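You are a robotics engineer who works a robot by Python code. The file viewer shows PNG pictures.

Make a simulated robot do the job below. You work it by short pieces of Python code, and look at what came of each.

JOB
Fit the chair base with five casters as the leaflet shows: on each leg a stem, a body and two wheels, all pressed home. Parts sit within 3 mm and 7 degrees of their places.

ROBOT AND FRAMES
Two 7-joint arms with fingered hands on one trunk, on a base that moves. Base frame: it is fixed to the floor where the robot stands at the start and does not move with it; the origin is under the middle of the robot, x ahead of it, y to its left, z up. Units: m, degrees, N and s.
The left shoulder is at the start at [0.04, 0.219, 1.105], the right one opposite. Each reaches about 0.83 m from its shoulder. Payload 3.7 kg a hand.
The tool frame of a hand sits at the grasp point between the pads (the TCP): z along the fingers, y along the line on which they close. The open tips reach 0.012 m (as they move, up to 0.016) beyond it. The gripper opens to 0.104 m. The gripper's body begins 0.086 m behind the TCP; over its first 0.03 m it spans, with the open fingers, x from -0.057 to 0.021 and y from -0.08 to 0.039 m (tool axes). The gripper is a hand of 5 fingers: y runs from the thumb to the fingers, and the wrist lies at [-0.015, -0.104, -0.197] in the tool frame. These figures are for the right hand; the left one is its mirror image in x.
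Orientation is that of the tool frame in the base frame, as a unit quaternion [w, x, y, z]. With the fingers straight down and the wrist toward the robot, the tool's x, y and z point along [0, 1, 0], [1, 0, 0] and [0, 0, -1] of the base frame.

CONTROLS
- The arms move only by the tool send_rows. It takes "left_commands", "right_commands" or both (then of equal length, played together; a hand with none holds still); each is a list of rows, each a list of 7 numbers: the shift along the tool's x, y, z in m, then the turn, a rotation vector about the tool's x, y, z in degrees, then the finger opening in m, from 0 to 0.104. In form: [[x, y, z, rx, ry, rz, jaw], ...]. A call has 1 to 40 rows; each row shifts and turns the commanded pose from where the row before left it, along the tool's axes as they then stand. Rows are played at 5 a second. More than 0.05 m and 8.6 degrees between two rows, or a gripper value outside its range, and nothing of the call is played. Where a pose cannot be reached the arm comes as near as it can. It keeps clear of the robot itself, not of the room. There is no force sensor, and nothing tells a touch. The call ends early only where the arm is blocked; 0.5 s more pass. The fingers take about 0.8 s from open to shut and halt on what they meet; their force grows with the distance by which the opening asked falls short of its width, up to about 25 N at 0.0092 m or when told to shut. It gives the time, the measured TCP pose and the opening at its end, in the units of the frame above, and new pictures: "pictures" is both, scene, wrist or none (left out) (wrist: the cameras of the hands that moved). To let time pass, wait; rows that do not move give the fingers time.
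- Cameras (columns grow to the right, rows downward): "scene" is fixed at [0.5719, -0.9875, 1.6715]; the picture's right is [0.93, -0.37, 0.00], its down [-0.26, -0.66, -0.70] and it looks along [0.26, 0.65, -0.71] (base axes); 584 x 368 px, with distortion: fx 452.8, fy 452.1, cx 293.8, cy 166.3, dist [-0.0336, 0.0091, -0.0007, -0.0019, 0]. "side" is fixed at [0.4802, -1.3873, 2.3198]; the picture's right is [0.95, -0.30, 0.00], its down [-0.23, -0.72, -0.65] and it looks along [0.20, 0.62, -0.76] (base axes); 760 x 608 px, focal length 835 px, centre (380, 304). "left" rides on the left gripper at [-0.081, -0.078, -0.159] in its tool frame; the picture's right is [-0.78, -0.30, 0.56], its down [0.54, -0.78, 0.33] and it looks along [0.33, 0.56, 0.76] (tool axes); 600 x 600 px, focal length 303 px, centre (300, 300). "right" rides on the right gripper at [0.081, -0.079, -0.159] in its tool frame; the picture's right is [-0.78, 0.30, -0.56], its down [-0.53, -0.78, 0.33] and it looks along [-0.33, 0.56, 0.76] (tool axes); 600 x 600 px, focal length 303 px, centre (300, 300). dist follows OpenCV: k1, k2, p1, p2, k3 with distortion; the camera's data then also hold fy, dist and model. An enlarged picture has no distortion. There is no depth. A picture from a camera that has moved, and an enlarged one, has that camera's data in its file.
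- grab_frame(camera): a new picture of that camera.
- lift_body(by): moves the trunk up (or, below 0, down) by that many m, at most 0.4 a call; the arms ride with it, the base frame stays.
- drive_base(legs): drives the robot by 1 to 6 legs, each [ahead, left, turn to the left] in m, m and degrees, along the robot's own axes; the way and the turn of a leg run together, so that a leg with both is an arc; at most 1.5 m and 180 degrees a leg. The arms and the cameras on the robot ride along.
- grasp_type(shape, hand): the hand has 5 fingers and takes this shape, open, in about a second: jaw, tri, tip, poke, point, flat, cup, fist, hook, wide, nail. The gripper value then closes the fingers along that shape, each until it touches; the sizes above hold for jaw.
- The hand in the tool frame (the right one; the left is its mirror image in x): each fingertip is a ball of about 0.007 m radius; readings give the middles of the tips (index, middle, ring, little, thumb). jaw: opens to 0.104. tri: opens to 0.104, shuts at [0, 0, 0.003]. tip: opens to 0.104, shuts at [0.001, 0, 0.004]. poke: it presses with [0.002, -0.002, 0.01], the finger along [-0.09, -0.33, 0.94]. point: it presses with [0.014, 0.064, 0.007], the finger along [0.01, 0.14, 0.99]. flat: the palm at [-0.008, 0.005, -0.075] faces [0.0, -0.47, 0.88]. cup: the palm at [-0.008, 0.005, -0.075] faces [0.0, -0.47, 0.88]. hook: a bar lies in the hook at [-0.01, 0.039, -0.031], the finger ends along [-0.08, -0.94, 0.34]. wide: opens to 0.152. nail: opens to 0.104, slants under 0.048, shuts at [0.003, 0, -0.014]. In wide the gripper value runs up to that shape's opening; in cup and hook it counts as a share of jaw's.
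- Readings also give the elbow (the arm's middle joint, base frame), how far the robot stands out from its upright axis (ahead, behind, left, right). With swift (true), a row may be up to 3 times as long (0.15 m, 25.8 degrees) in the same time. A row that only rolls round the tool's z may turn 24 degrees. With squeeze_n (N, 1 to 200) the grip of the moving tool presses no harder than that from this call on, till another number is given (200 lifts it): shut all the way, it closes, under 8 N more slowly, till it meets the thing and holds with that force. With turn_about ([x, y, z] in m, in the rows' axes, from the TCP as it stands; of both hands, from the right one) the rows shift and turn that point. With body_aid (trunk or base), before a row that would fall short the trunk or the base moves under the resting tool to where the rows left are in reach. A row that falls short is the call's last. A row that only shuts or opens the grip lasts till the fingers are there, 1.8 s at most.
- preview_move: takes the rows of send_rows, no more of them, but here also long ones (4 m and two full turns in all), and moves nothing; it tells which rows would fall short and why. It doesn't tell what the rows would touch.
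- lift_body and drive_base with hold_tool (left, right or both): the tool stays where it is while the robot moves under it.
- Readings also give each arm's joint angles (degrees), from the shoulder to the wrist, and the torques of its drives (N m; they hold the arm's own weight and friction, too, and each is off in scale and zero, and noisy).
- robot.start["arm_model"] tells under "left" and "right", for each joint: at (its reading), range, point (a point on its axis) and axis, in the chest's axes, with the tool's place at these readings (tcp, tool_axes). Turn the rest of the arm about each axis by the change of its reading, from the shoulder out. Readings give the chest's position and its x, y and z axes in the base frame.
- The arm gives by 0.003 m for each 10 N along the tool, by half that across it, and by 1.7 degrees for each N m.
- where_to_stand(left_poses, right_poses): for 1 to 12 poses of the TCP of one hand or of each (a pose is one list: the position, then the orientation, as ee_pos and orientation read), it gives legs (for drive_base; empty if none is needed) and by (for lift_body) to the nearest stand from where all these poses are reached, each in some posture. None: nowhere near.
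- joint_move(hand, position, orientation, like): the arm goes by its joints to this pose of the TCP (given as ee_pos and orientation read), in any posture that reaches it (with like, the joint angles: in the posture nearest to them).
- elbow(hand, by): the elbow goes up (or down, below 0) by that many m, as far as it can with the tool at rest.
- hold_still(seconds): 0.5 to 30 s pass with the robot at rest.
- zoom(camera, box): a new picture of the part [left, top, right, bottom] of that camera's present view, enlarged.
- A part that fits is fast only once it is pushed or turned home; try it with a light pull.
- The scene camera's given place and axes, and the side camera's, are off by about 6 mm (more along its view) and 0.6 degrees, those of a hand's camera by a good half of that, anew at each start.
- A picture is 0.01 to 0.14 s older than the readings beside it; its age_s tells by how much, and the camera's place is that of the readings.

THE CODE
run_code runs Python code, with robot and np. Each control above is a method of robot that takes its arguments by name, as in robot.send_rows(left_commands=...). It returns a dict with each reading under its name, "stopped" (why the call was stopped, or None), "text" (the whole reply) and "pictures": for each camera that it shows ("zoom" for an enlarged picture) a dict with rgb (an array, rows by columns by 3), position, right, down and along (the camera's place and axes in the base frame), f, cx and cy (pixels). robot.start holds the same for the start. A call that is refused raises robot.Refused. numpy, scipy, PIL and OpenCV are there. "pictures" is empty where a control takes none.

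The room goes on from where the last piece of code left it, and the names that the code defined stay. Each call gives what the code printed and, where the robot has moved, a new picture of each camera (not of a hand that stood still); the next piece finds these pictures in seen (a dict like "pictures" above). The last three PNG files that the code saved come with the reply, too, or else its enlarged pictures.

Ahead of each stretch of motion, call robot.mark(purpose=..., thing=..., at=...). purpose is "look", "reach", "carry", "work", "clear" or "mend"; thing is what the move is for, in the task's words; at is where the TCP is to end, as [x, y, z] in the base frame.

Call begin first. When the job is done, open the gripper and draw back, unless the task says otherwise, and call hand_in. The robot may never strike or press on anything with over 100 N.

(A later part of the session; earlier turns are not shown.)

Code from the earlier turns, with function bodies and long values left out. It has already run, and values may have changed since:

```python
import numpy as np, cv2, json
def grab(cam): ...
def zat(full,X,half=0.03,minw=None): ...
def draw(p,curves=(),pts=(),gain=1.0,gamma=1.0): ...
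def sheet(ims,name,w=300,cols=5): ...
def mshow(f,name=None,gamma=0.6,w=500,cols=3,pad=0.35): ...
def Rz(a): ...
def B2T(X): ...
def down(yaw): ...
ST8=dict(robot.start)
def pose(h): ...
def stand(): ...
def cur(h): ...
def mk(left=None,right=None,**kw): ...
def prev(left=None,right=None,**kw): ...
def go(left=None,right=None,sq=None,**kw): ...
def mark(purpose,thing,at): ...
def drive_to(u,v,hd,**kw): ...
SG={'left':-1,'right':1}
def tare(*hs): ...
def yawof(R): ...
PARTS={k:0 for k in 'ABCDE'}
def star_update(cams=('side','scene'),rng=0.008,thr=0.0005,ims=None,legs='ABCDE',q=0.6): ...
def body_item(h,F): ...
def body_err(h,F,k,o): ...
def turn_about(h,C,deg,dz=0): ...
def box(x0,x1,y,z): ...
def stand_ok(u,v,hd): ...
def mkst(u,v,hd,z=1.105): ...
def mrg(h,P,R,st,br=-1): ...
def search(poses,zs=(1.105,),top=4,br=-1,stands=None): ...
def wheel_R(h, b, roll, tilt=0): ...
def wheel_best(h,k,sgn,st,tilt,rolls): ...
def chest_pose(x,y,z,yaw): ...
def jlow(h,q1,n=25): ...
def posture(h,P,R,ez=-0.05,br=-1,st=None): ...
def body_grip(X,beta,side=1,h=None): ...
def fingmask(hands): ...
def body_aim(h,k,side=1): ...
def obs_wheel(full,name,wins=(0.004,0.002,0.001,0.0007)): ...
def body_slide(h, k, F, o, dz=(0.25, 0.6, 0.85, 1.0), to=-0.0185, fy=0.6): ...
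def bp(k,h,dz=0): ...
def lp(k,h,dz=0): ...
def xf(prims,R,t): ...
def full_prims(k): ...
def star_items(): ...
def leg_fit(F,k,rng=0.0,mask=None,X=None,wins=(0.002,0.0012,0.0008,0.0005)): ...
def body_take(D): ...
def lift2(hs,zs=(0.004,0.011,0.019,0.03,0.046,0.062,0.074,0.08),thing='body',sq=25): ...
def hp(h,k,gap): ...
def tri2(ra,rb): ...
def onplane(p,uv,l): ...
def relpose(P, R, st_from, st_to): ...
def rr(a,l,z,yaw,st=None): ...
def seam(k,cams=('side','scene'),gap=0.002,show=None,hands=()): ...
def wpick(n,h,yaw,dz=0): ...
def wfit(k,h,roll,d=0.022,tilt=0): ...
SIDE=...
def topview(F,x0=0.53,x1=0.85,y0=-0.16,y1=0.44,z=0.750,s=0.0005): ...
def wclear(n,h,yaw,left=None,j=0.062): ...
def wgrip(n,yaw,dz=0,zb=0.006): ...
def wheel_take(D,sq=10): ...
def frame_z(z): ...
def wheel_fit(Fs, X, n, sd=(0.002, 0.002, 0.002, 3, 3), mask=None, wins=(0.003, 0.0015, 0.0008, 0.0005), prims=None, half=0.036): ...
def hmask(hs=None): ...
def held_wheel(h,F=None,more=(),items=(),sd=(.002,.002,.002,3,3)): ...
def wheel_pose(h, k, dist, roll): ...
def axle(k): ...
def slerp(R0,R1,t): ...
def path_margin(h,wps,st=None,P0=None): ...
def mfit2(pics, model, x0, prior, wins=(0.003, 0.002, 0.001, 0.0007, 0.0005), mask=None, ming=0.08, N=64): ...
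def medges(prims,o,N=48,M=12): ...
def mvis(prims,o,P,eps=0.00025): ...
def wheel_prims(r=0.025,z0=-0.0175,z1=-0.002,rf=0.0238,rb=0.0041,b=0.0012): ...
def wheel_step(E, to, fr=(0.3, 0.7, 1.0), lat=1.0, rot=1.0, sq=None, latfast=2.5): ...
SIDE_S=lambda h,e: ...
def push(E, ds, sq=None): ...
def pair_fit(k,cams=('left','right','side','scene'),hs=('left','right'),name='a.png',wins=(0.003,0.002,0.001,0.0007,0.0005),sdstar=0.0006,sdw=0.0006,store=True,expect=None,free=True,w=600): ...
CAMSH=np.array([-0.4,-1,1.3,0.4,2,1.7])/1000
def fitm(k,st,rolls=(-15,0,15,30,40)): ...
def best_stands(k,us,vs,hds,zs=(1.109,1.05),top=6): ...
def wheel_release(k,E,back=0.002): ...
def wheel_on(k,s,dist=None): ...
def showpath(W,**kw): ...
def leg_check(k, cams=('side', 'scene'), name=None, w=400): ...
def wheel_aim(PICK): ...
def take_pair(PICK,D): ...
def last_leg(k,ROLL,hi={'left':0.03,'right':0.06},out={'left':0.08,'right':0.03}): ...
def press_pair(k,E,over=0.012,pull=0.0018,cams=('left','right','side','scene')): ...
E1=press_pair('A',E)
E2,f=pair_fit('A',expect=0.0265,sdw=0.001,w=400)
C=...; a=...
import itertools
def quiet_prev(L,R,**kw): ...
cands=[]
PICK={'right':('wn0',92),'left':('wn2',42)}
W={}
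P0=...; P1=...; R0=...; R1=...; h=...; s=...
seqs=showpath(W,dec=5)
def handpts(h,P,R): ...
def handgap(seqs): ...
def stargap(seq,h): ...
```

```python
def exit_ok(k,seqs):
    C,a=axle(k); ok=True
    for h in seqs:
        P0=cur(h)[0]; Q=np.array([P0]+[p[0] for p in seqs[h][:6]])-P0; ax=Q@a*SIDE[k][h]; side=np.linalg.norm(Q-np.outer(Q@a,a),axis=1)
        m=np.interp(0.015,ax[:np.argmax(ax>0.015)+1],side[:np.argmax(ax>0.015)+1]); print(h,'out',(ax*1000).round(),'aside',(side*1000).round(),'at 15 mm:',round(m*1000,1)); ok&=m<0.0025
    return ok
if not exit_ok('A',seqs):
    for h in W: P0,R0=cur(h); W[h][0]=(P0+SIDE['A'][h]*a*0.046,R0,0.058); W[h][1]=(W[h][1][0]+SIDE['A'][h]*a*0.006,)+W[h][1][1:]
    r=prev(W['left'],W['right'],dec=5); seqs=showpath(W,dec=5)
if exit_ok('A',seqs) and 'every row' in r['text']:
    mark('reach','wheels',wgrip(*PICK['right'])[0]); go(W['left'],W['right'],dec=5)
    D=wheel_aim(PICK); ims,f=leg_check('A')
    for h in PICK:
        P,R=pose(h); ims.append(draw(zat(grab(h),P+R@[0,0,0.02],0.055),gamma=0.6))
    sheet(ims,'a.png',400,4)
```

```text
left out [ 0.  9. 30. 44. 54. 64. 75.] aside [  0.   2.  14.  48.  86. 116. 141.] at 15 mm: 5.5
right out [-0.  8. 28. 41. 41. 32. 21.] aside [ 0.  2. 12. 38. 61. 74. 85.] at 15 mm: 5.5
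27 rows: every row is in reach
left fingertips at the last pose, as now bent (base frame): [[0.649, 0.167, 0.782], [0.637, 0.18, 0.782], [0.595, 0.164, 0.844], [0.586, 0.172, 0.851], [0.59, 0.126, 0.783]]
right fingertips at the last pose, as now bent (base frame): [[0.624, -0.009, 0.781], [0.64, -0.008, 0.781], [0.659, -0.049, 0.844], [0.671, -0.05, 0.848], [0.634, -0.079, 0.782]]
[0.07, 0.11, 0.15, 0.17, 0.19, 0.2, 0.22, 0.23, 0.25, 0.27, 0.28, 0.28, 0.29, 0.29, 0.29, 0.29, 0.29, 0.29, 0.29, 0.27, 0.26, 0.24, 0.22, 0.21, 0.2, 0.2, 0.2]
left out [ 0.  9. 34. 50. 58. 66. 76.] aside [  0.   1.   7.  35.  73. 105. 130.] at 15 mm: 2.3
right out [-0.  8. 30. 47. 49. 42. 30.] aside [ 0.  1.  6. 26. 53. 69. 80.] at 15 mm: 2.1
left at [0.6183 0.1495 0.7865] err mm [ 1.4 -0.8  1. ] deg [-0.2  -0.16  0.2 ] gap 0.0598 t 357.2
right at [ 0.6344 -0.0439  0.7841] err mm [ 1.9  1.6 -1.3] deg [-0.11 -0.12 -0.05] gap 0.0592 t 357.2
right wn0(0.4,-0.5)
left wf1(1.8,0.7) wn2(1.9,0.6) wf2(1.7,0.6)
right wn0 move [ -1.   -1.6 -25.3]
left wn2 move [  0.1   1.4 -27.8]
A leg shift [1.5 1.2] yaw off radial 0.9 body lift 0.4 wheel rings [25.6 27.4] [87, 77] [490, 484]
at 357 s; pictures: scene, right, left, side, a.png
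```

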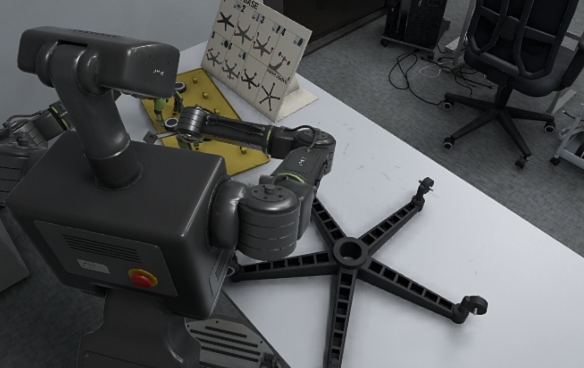

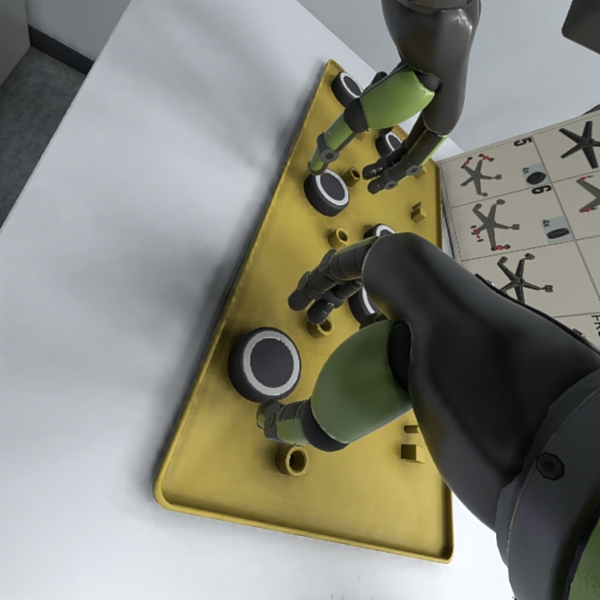

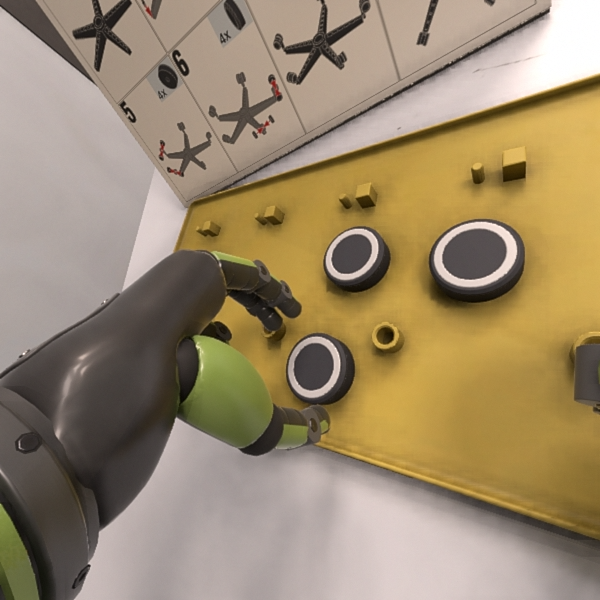

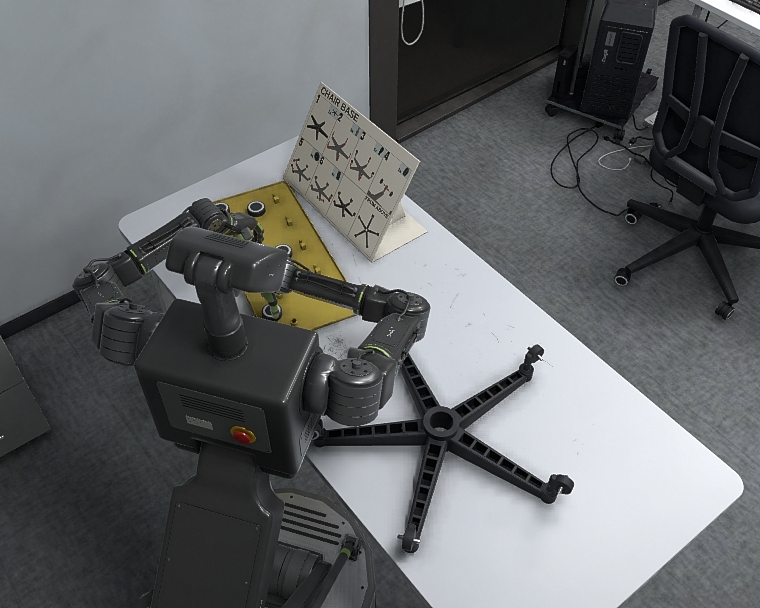

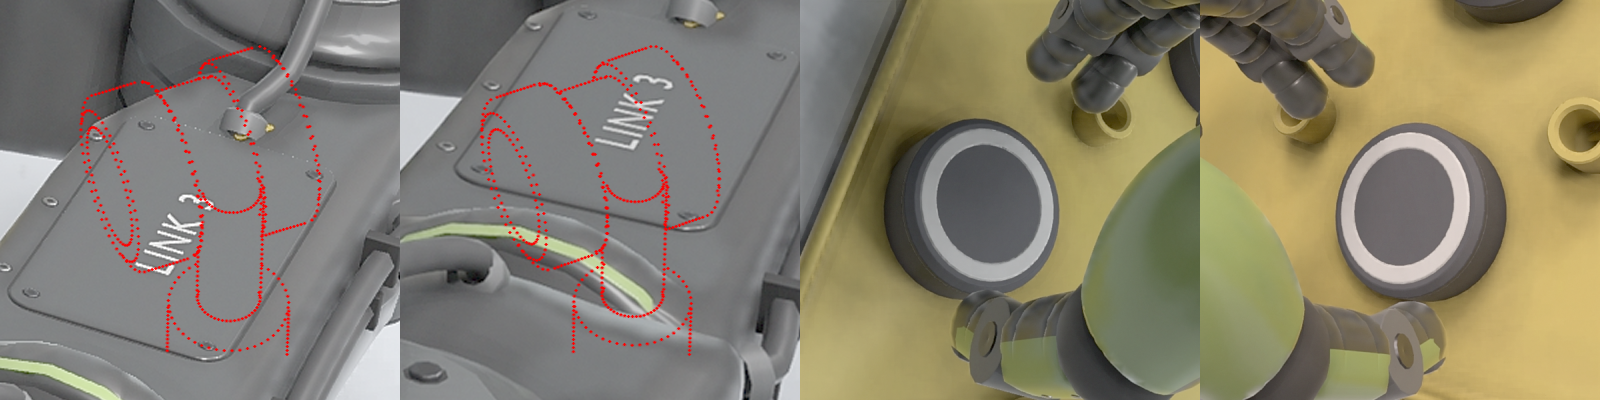

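```python
print(ST8['left_elbow'],ST8['right_elbow'],axle('A')[0])
def plan_transit(k,S,ROLL,pre):
    # pre[h]: list of (ahead,left,z,pick-like yaw rel. to the heading, share of the turn to the fitting pose)
    S2=mkst(*S,1.107); S1=stand(); C,a=axle(k); W1={}; Wall={}
    for h in('left','right'):
        s=SIDE[k][h]; P0,R0=cur(h); P1,R1=wheel_pose(h,k,0.045,ROLL[h]); Rf=relpose(P1,R1,S2,S1)[1]; first=pre[h][0]
        W1[h]=[(P0+np.array(first[:3]),slerp(R0,rr(0,0,0,pre[h][1][3])[1],first[3]),0)]+[(rr(x,l,z,0)[0],slerp(rr(0,0,0,y)[1],Rf,t),0) for x,l,z,y,t in pre[h][1:]]
        Wall[h]=W1[h]+[relpose(P,R1,S2,S1)+(0,) for P in(P1+s*a*0.05+[0,0,0.05],P1+s*a*0.024,P1)]
        print(h,'fit at',(Rz(-S2[2])@(P1-[S2[0],S2[1],0])).round(3),path_margin(h,Wall[h]))
    r=prev(W1['left'],W1['right']); seqs=showpath(W1); print('hands',handgap(seqs)); print({h:min(stargap(seqs[h],h)) for h in seqs})
    print(quiet_prev(Wall['left'],Wall['right'],v=0.048,w=8.3))
    # what the hands sweep while the base drives
    x0,y0,h0,_=S1; out={h:[] for h in W1}; lf={h:[] for h in W1}
    d=Rz(-h0)@np.array([S2[0]-x0,S2[1]-y0,0]); th=np.radians(S2[2]-h0); Vm=lambda t:np.eye(2) if abs(t)<1e-4 else np.array([[np.sin(t),np.cos(t)-1],[1-np.cos(t),np.sin(t)]])/t
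    al=np.linalg.solve(Vm(th),d[:2]); oks=[]
    for t in np.linspace(0,1,12):
        p=Rz(h0)@np.r_[Vm(th*t)@al*t,0]+[x0,y0,0]; st=(p[0],p[1],h0+np.degrees(th*t),0); uv=B2T(p); oks.append((round(float(uv[0]),2),round(float(uv[1]),2),bool(stand_ok(uv[0],uv[1],st[2]))))
        for h in W1:
            P,R=relpose(W1[h][-1][0],W1[h][-1][1],S1,st); out[h]+=stargap([(P,R,0)],h); A,ra=handpts(h,P,R); U=np.array([B2T(x) for x in A])
            lf[h].append(int((np.hypot(np.maximum(0.89-U[:,0],0),np.maximum(-0.27-U[:,1],0))-ra).min()*1000))
    print('drive: star',{h:min(v) for h,v in out.items()},'leaflet',{h:min(v) for h,v in lf.items()},oks)
    return W1,'every row' in r['text']
if ST8['right_elbow'][2]>0.95:
    take_pair(PICK,D)
    SB=(0.335,-0.76,20); ROLL={'left':15,'right':15}
    W1,ok=plan_transit('B',SB,ROLL,{'left':[(0,0,0.05,0.1),(0.57,0.22,0.89,-5,0.2),(0.55,0.14,0.90,0,0.6)],'right':[(0.02,0,0.06,0.2),(0.49,-0.03,0.915,15,0.15),(0.55,-0.14,0.93,5,0.55)]})
```

```text
[0.2749, -0.0456, 0.9654] [0.8767, -0.3444, 0.9809] [ 0.8903 -0.2159  0.8151]
right at [ 0.6332 -0.045   0.7613] err mm [1.7 2.  1.1] deg [-0.11 -0.12 -0.05] gap 0.0441 t 359.7
left at [0.6159 0.1505 0.7584] err mm [-1.1 -1.3  0.8] deg [-0.2  -0.16  0.2 ] gap 0.0448 t 359.7
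right [[9.2, 28.8, 4.1], [-9.2, 29.5, 3.8], [-0.1, -29.6, 2.7]]
left [[-8.3, 29.2, 4.0], [8.2, 30.2, 3.8], [-0.1, -30.2, 3.7]]
right at [ 0.633  -0.0451  0.8029] err mm [ 1.5  1.9 -1.3] deg [-0.11 -0.12 -0.05] gap 0.0386 t 361.2
left at [0.6169 0.152  0.8019] err mm [-0.1  0.2  0.3] deg [-0.2  -0.16  0.2 ] gap 0.0389 t 361.2
right ring centre in tool [ 0.32  0.29 -3.71] tilt [0.34 1.81] 113 142 sd [0.17 0.2  0.41] [0.38 0.45]
left ring centre in tool [ 0.27  0.56 -2.99] tilt [-0.83  0.85] 135 151 sd [0.05 0.27 0.39] [0.4  0.32]
left fit at [0.627 0.029 0.816] [56, 55, 55, 53, 52, 52, 53, 55, 53, 52, 44, 38, 35, 34]
right fit at [ 0.627 -0.054  0.815] [31, 35, 39, 39, 43, 49, 52, 52, 52, 49, 43, 36, 34, 34]
15 rows: every row is in reach
left fingertips at the last pose, as now bent (base frame): [[0.702, 0.073, 0.884], [0.687, 0.069, 0.875], [0.633, 0.087, 0.929], [0.62, 0.086, 0.927], [0.685, 0.032, 0.919]]
right fingertips at the last pose, as now bent (base frame): [[0.933, -0.081, 0.914], [0.936, -0.098, 0.905], [0.97, -0.139, 0.962], [0.976, -0.15, 0.959], [0.9, -0.115, 0.945]]
[0.2, 0.2, 0.2, 0.22, 0.23, 0.25, 0.26, 0.26, 0.27, 0.27, 0.27, 0.27, 0.28, 0.28, 0.28]
hands [28, 32, 48, 79, 113, 125, 143, 162, 186, 207, 210, 213, 216, 218, 219]
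{'left': 279, 'right': 93}
(True, 22, 'every row is in reach')
drive: star {'left': 57, 'right': 47} leaflet {'left': 40, 'right': 118} [(0.3, -0.62, True), (0.31, -0.63, True), (0.31, -0.64, True), (0.32, -0.65, True), (0.32, -0.67, True), (0.33, -0.68, True), (0.33, -0.69, True), (0.33, -0.71, True), (0.33, -0.72, True), (0.34, -0.73, True), (0.34, -0.75, True), (0.33, -0.76, True)]
at 361 s; pictures: scene, right, left, side, a.png
```

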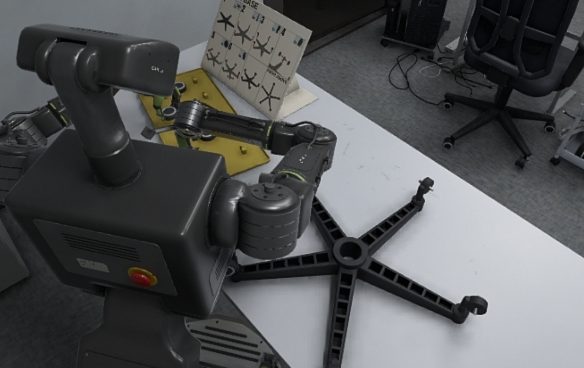

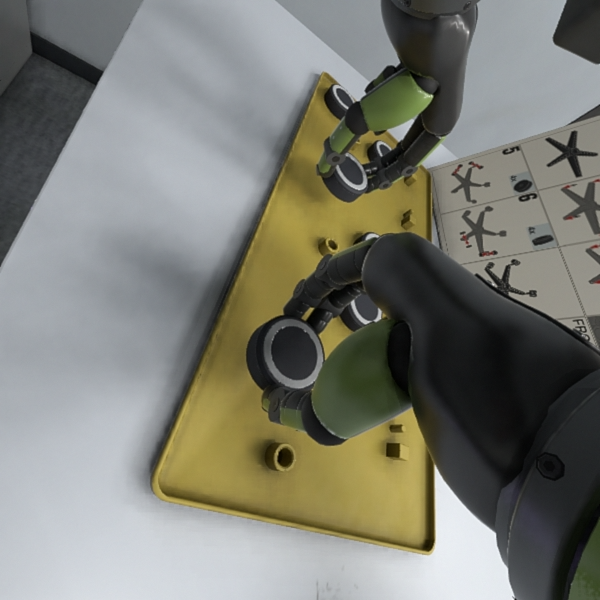

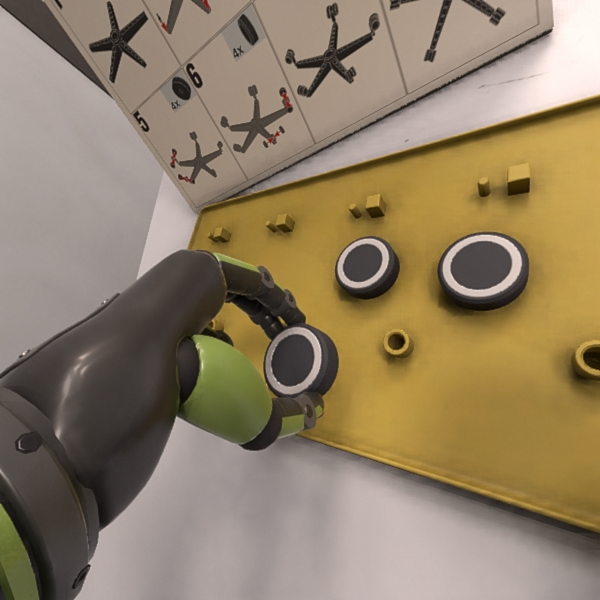

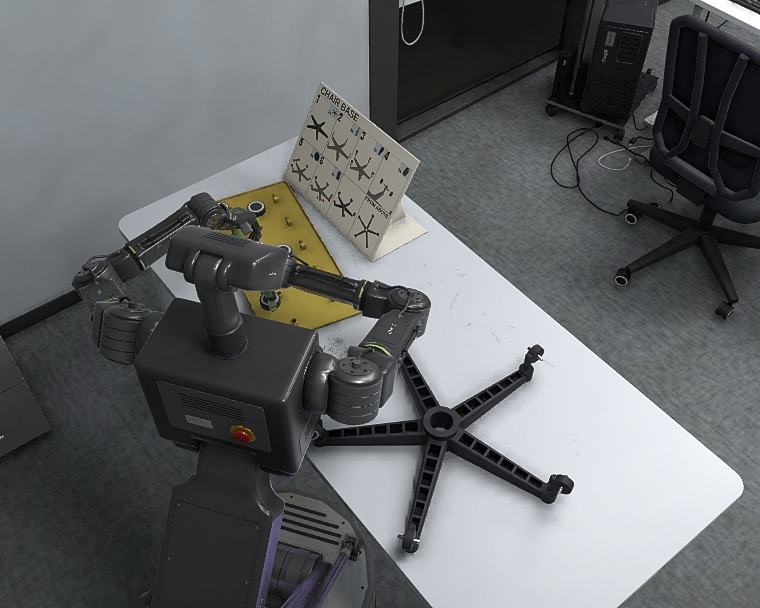

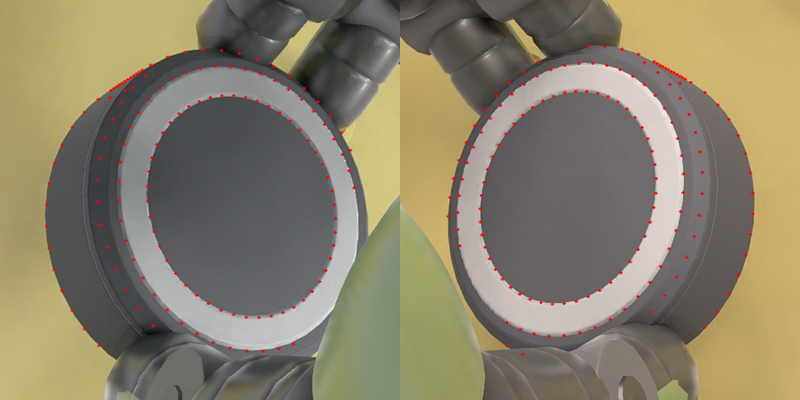

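```python
def transit(k,S,W1,ROLL,**kw):
    mark('carry','wheels',wheel_pose('right',k,0.0265,ROLL['right'])[0]); go(W1['left'],W1['right']); drive_to(*S)
    star_update(('side','scene'),rng=0.003,q=0.55); ims=[]
    for h in('left','right'): ims+=mshow(held_wheel(h),w=300,pad=0.15)
    sheet(ims,'a.png',300,2); W,ok=last_leg(k,ROLL,**kw); seqs,_=mk(W['left'],W['right'],dec=6); print({h:stargap(seqs[h],h) for h in seqs}); print(ST8['left_elbow'],ST8['right_elbow']); return W,ok
if ok: W,ok=transit('B',SB,W1,ROLL,hi={'left':0.035,'right':0.045},out={'left':0.05,'right':0.05})
```

```text
left at [0.688  0.0547 0.8994] err mm [-0.2 -0.4 -0.6] deg [ 0.12  0.16 -0.21] gap 0.0389 t 365.2
right at [ 0.9213 -0.1032  0.9289] err mm [ 2.5  0.5 -1.1] deg [ 0.03  0.09 -0.39] gap 0.0366 t 365.2
stand uv [ 0.3338 -0.7569  1.1076] 19.6
side A [-0.   0.1] 257 486 x | side B [-0.2  0.6] 210 317  | side C [0.5 0.1] 171 300  | side D [0.6 0.1] 58 275 x | side E [-3.  3.] 2 407 x | scene A [0. 0.] 258 477 x | scene B [-0.2  0.7] 193 319  | scene C [0.5 0.2] 212 300  | scene E [ 3.  -0.6] 0 402 x | 
star moved [0.6 0.5 0.6 0.7 0.7] turn 0.14 resid [0.1 0.2 0.2 0.1]
left ring centre in tool [-0.24  0.86 -2.84] tilt [-1.07  0.8 ] 136 153 sd [0.07 0.17 0.41] [0.34 0.36]
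right ring centre in tool [ 0.79  0.41 -2.03] tilt [-0.69  0.58] 127 143 sd [0.12 0.11 0.45] [0.35 0.41]
left [55, 55, 54, 53, 52, 52, 50, 47, 43, 40, 38, 36, 35, 35]
right [51, 52, 51, 51, 50, 49, 47, 43, 38, 35, 31, 30, 29, 29]
13 rows: every row is in reach
left fingertips at the last pose, as now bent (base frame): [[1.17, -0.356, 0.792], [1.154, -0.362, 0.787], [1.106, -0.307, 0.815], [1.093, -0.307, 0.814], [1.149, -0.364, 0.845]]
right fingertips at the last pose, as now bent (base frame): [[1.194, -0.429, 0.792], [1.179, -0.435, 0.786], [1.18, -0.509, 0.813], [1.171, -0.518, 0.811], [1.173, -0.438, 0.844]]
[0.28, 0.27, 0.26, 0.24, 0.23, 0.21, 0.2, 0.18, 0.16, 0.13, 0.11, 0.09, 0.09]
left [(151, -72, 897), (145, -64, 892), (136, -54, 885), (128, -43, 879), (119, -33, 872), (110, -22, 865), (101, -12, 858), (91, -4, 848), (78, -1, 836), (64, 0, 825), (52, 0, 819), (44, 0, 816), (42, 0, 815)]
right [(125, -70, 927), (122, -63, 919), (117, -52, 910), (112, -42, 900), (108, -32, 890), (103, -22, 881), (98, -12, 871), (91, -4, 858), (80, -1, 842), (66, 0, 828), (53, 0, 820), (45, 0, 816), (42, 0, 815)]
{'left': [109, 108, 101, 88, 74, 62, 49, 36, 19, 3, -9, -17, -19], 'right': [118, 109, 97, 85, 74, 63, 52, 39, 22, 5, -7, -16, -19]}
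[0.6961, -0.1436, 0.9657] [0.9761, -0.8867, 1.0198]
at 367 s; pictures: scene, right, left, side, a.png
```

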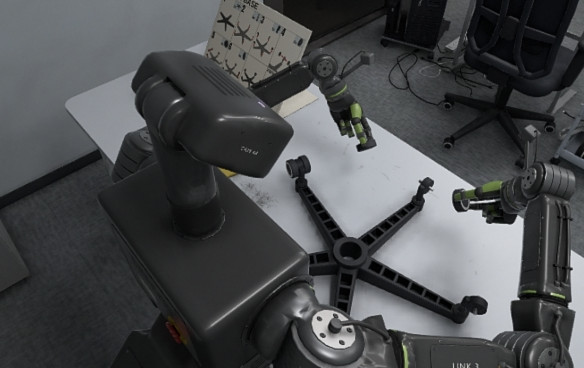

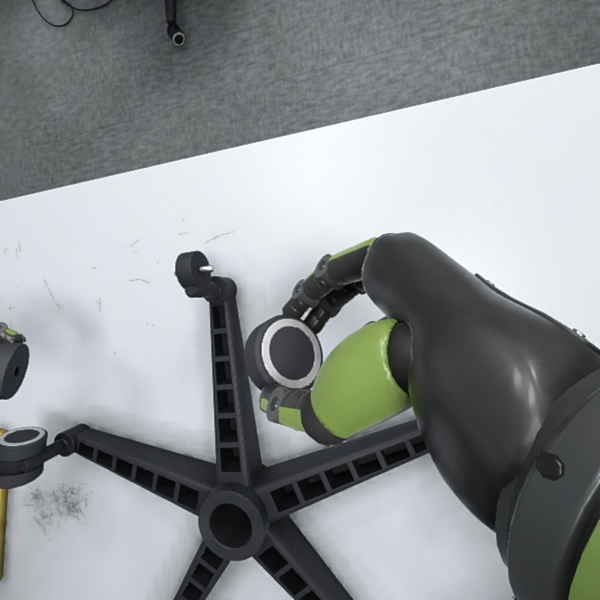

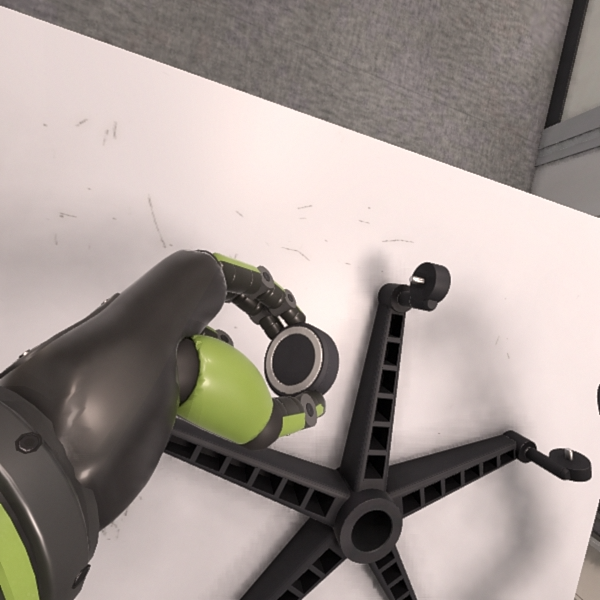

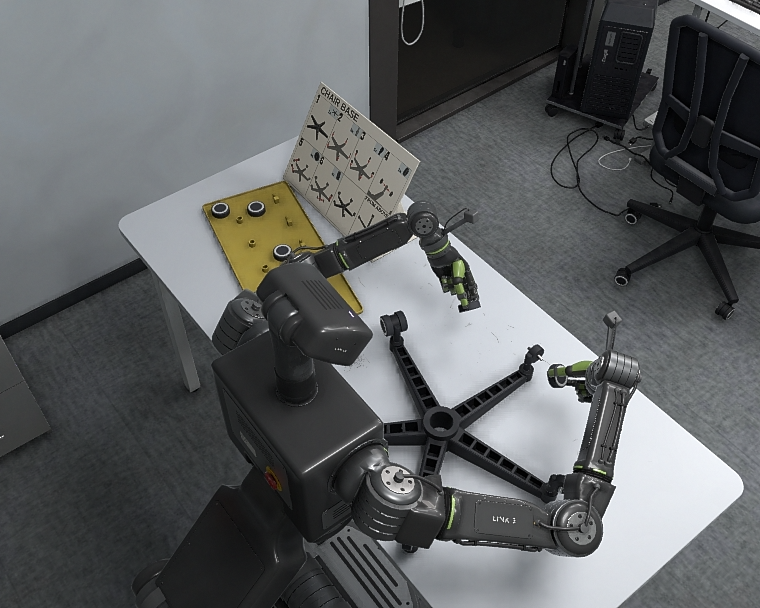

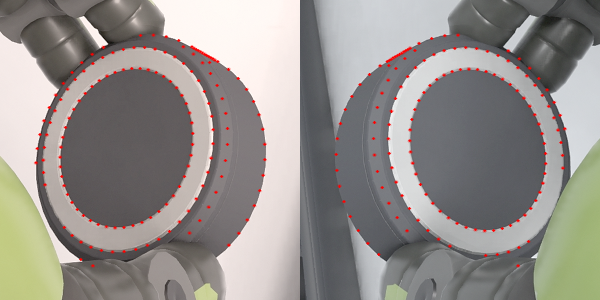

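```python
ims,f=leg_check('A'); sheet(ims,'b.png',400,2)
mark('carry','wheels',W['right'][-1][0]); go(W['left'],W['right'],dec=6)
print(ST8['left_elbow'],ST8['right_elbow'],ST8['left_joint angles'],ST8['right_joint angles'])
for h in('left','right'): held_wheel(h)
CAMSH[:]=0; E,f=pair_fit('B',expect=0.044,wins=(0.004,0.003,0.002,0.001,0.0007,0.0005),w=450)
```

```text
A leg shift [ 0.8 -0.1] yaw off radial 0.6 body lift 0.4 wheel rings [26.8 26.9] [339, 334] [491, 481]
left at [ 1.1545 -0.3579  0.8167] err mm [ 1.5 -0.2  0.9] deg [ 0.22 -0.1   0.18] gap 0.0378 t 371.1
right at [ 1.1802 -0.4394  0.814 ] err mm [-1.7 -1.7 -1.2] deg [-0.04 -0.24 -0.12] gap 0.0366 t 371.1
[0.7531, -0.238, 0.9194] [0.9526, -0.7856, 0.9436] [49.9, 12.4, -28.4, 49.2, 79.5, -71.5, 88.8] [54.7, 18.1, -41.8, 45.1, 94.5, -69.6, 83.6]
left ring centre in tool [ 0.24  1.04 -2.77] tilt [-1.1   0.68] 123 153 sd [0.06 0.45 0.27] [0.41 0.36]
right ring centre in tool [ 0.41  0.46 -1.91] tilt [-0.55  0.45] 116 140 sd [0.26 0.35 0.26] [0.43 0.37]
cams [-0.4 -0.4  1.3 -0.9  2.   2.3] star [ 0.2  0.2 -0.2] 0.2 [246, 245, 381, 347] [291, 274, 526, 531] [0.75, 0.75]
left ring at 43.7 mm bore off (radial,up) [-0.1  2.1] tilt [-0.7  0.1] in tool [ 0.3  1.1 -2.5] [-1.2  0.3]
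right ring at 44.1 mm bore off (radial,up) [-3.2  0.9] tilt [0.7 0.2] in tool [ 0.5  0.4 -2. ] [-0.3  0.2]
at 371 s; pictures: scene, right, left, side, b.png, a.png
```

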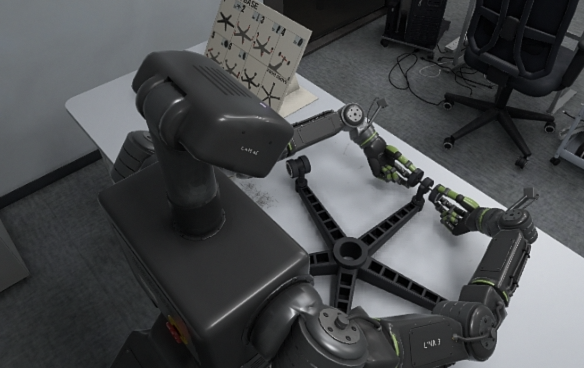

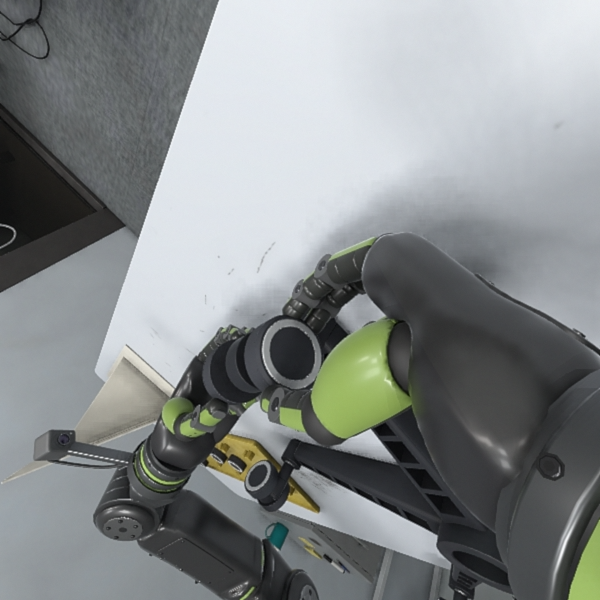

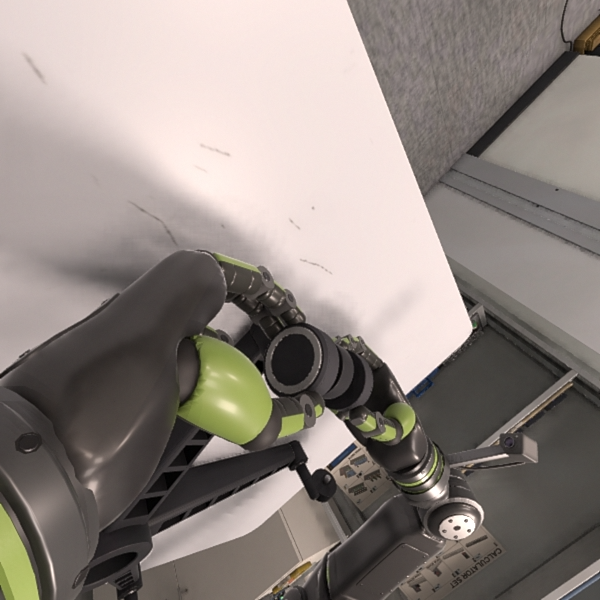

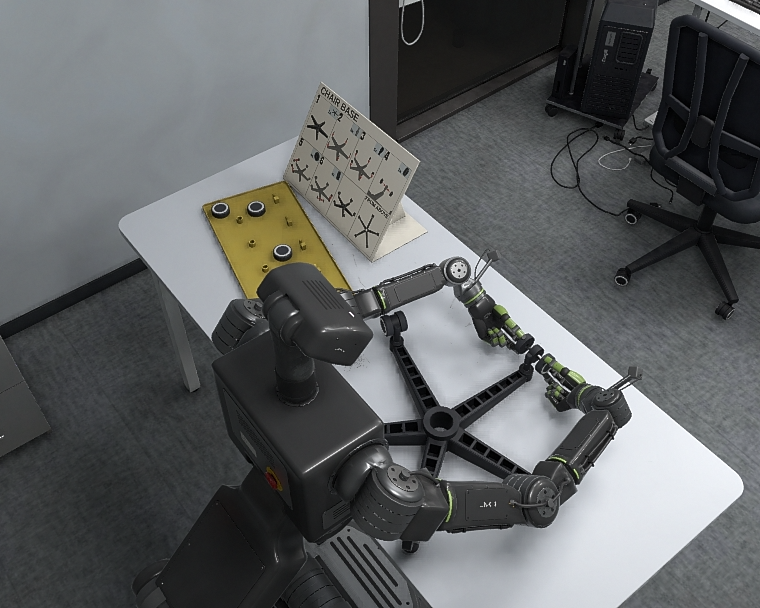

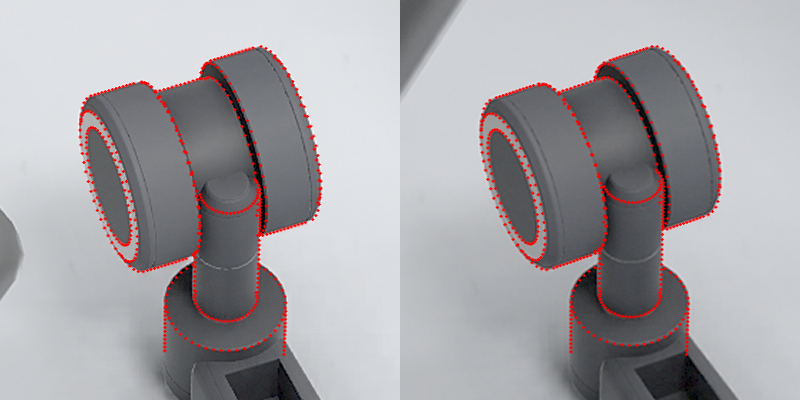

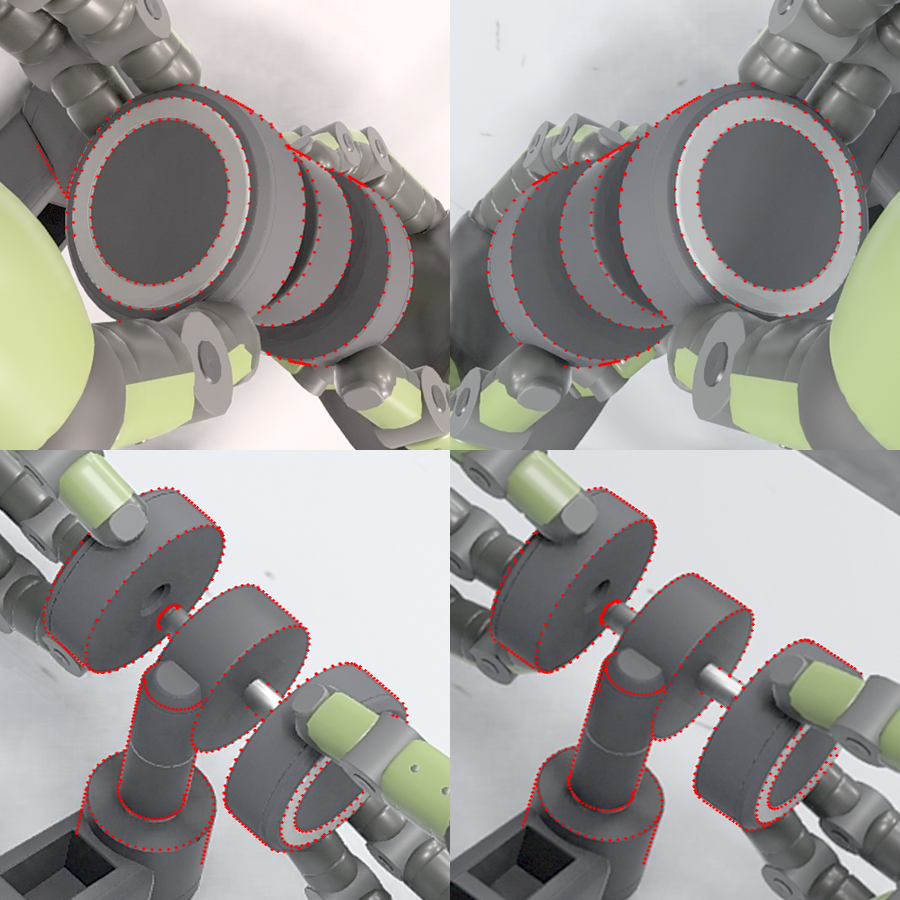

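```python
def align_and_enter(k,E,cams=('left','right','side','scene')):
    tare('left','right'); wheel_step(E,0.0408); E,f=pair_fit(k,cams=cams,expect=0.0408,w=400,name='b.png')
    if max(np.linalg.norm(e['e']) for e in E.values())<0.0013:
        mark('work','wheels',cur('right')[0]-E['right']['n']*0.0145); tare('left','right')
        wheel_step(E,0.0305,fr=(0.12,0.35,0.62,0.87,1.0),lat=0.7,rot=0.6,latfast=5); E,f=pair_fit(k,cams=cams,expect=0.0305,w=400)
    return E
E=align_and_enter('B',E)
```

```text
left at [ 1.1553 -0.3608  0.8143] err mm [ 1.2 -0.5  0.8] deg [ 0.25 -0.21 -0.13] gap 0.0384 t 372.2
right at [ 1.1832 -0.4338  0.8136] err mm [-0.6 -0.4 -0.5] deg [-0.11 -0.04 -0.21] gap 0.0366 t 372.2
left push 1.5 N, side (radial,up) [ 0.8 -0.3]
right push 0.4 N, side (radial,up) [ 0.6 -1.1]
cams [-1.3  0.1  0.7 -1.9  2.3  2.3] star [ 0.1  0.2 -0.2] 0.3 [260, 231, 376, 347] [298, 256, 509, 528] [0.76, 0.76]
left ring at 40.8 mm bore off (radial,up) [-0.6  0.1] tilt [-0.1 -0.5] in tool [ 0.5  1.  -2.6] [-0.6 -0.1]
right ring at 40.3 mm bore off (radial,up) [0.2 0.6] tilt [-0.3  0.2] in tool [ 0.6  0.3 -2.1] [-0.4  0.4]
left at [ 1.1598 -0.371   0.8127] err mm [ 1.7 -1.2 -0.7] deg [ 0.29 -0.11  0.09] gap 0.0385 t 373.6
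right at [ 1.1777 -0.4254  0.8139] err mm [-2.5 -1.1  0.2] deg [-0.    0.17  0.  ] gap 0.0366 t 373.6
left push 0.0 N, side (radial,up) [ 0.3 -0. ]
right push -0.0 N, side (radial,up) [-0.2  0.9]
cams [-0.2  0.   2.3 -0.9  1.6  1.9] star [ 0.  -0.   0.1] 0.2 [231, 204, 302, 287] [249, 219, 439, 442] [0.76, 0.76]
left ring at 30.2 mm bore off (radial,up) [0.2 0.1] tilt [ 0.  -0.5] in tool [ 0.5  1.1 -2.7] [-0.5  0.1]
right ring at 30.4 mm bore off (radial,up) [0.1 0.2] tilt [-0.3 -0.5] in tool [ 0.4  0.4 -2. ] [-0.2  0.4]
at 374 s; pictures: scene, right, left, side, b.png, a.png
```

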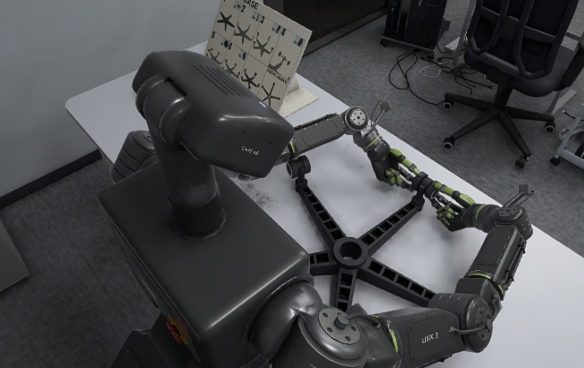

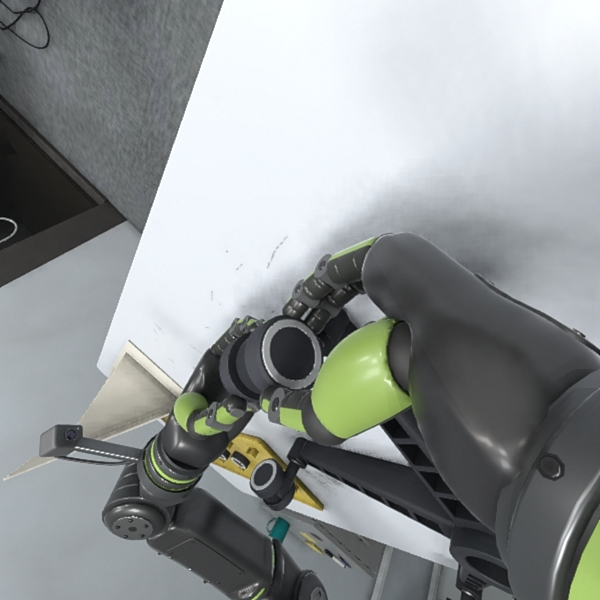

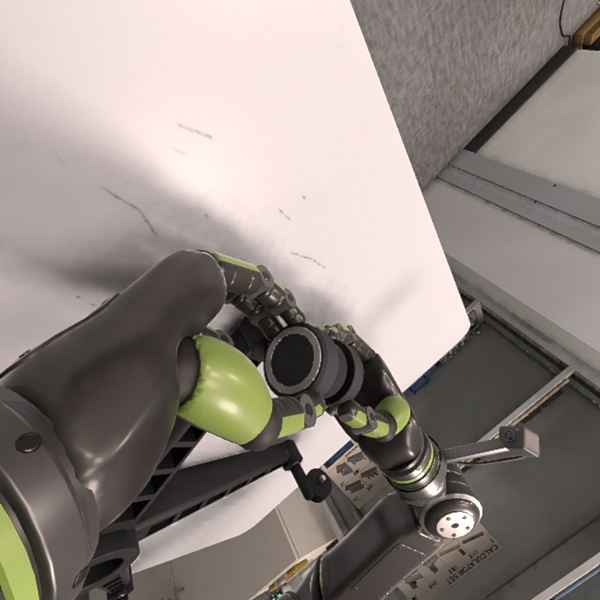

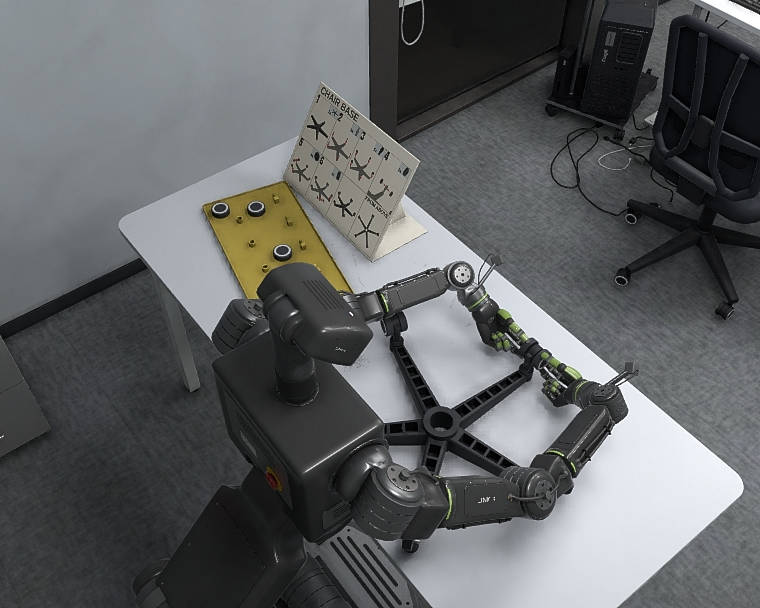

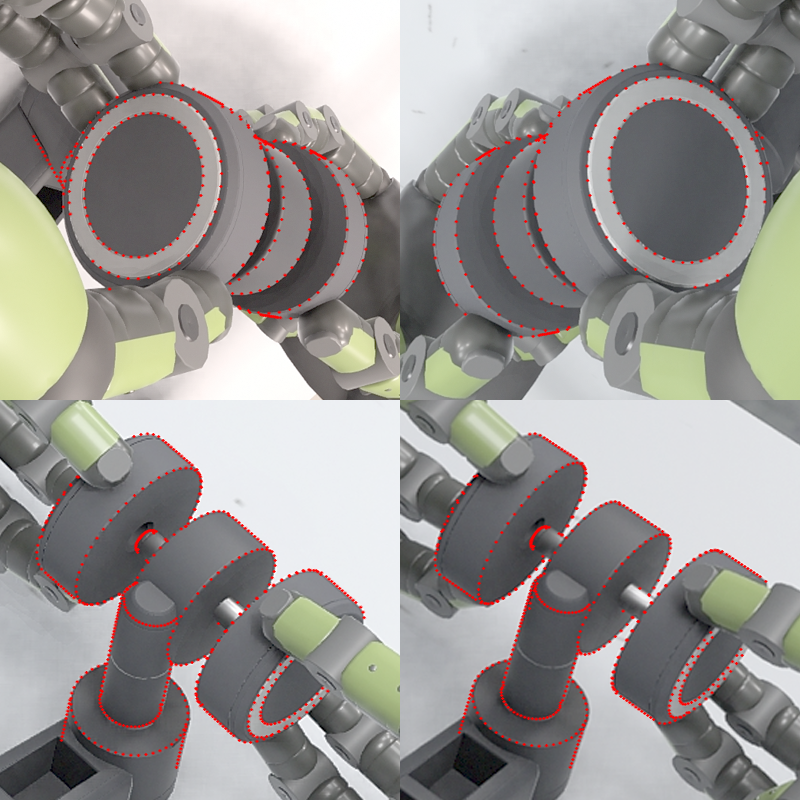

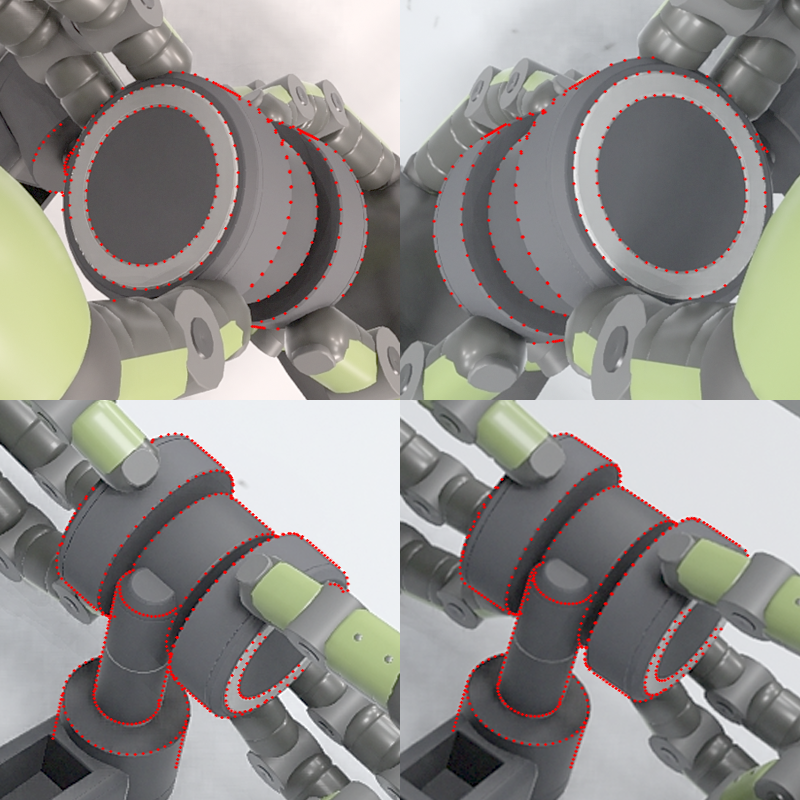

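```python
E1=press_pair('B',E,over=0.013,pull=0.0024)
```

```text
left at [ 1.1623 -0.3759  0.814 ] err mm [-1.7  9.6  0.6] deg [0.41 0.31 0.54] gap 0.0388 t 375.1
right at [ 1.1775 -0.421   0.8113] err mm [  3.2 -12.5  -2.4] deg [-0.34  0.12 -0.54] gap 0.0375 t 375.1
left push 19.2 N, side (radial,up) [3.7 0.3]
right push 17.3 N, side (radial,up) [ 1.1 -2.5]
cams [-0.3 -0.2  1.5 -1.9  0.9  3.2] star [ 0.7 -0.1  0.1] -0.6 [212, 193, 276, 264] [238, 210, 414, 423] [0.73, 0.74]
left ring at 26.8 mm bore off (radial,up) [-0.1 -0. ] tilt [-0.6 -0.5] in tool [ 0.8  0.7 -4.2] [-1.7  0.1]
right ring at 26.7 mm bore off (radial,up) [0.1 0. ] tilt [-0.4 -1. ] in tool [ 0.4 -0.2 -3.4] [-0.   0.8]
left at [ 1.1604 -0.3736  0.8153] err mm [ 1.8 -2.5  1.9] deg [ 0.2  -0.14  0.25] gap 0.0385 t 376.4
right at [ 1.1772 -0.4221  0.8137] err mm [-2.5  0.8 -0. ] deg [0.   0.09 0.08] gap 0.0371 t 376.4
left push -3.2 N, side (radial,up) [-0.6  1.3]
right push -1.2 N, side (radial,up) [-0.1  1.1]
cams [-0.2 -0.8  1.3 -1.   2.6  1.7] star [ 0.2 -0.   0. ] -0.3 [208, 197, 292, 271] [240, 211, 412, 420] [0.75, 0.75]
left ring at 26.8 mm bore off (radial,up) [-0. -0.] tilt [-0.  -0.2] in tool [ 0.5  1.2 -2.8] [-1.2  0.2]
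right ring at 26.6 mm bore off (radial,up) [0.1 0.2] tilt [-0.4 -0.7] in tool [ 0.4  0.  -2.3] [-0.6  0.5]
at 376 s; pictures: scene, right, side, b.png, a.png
```

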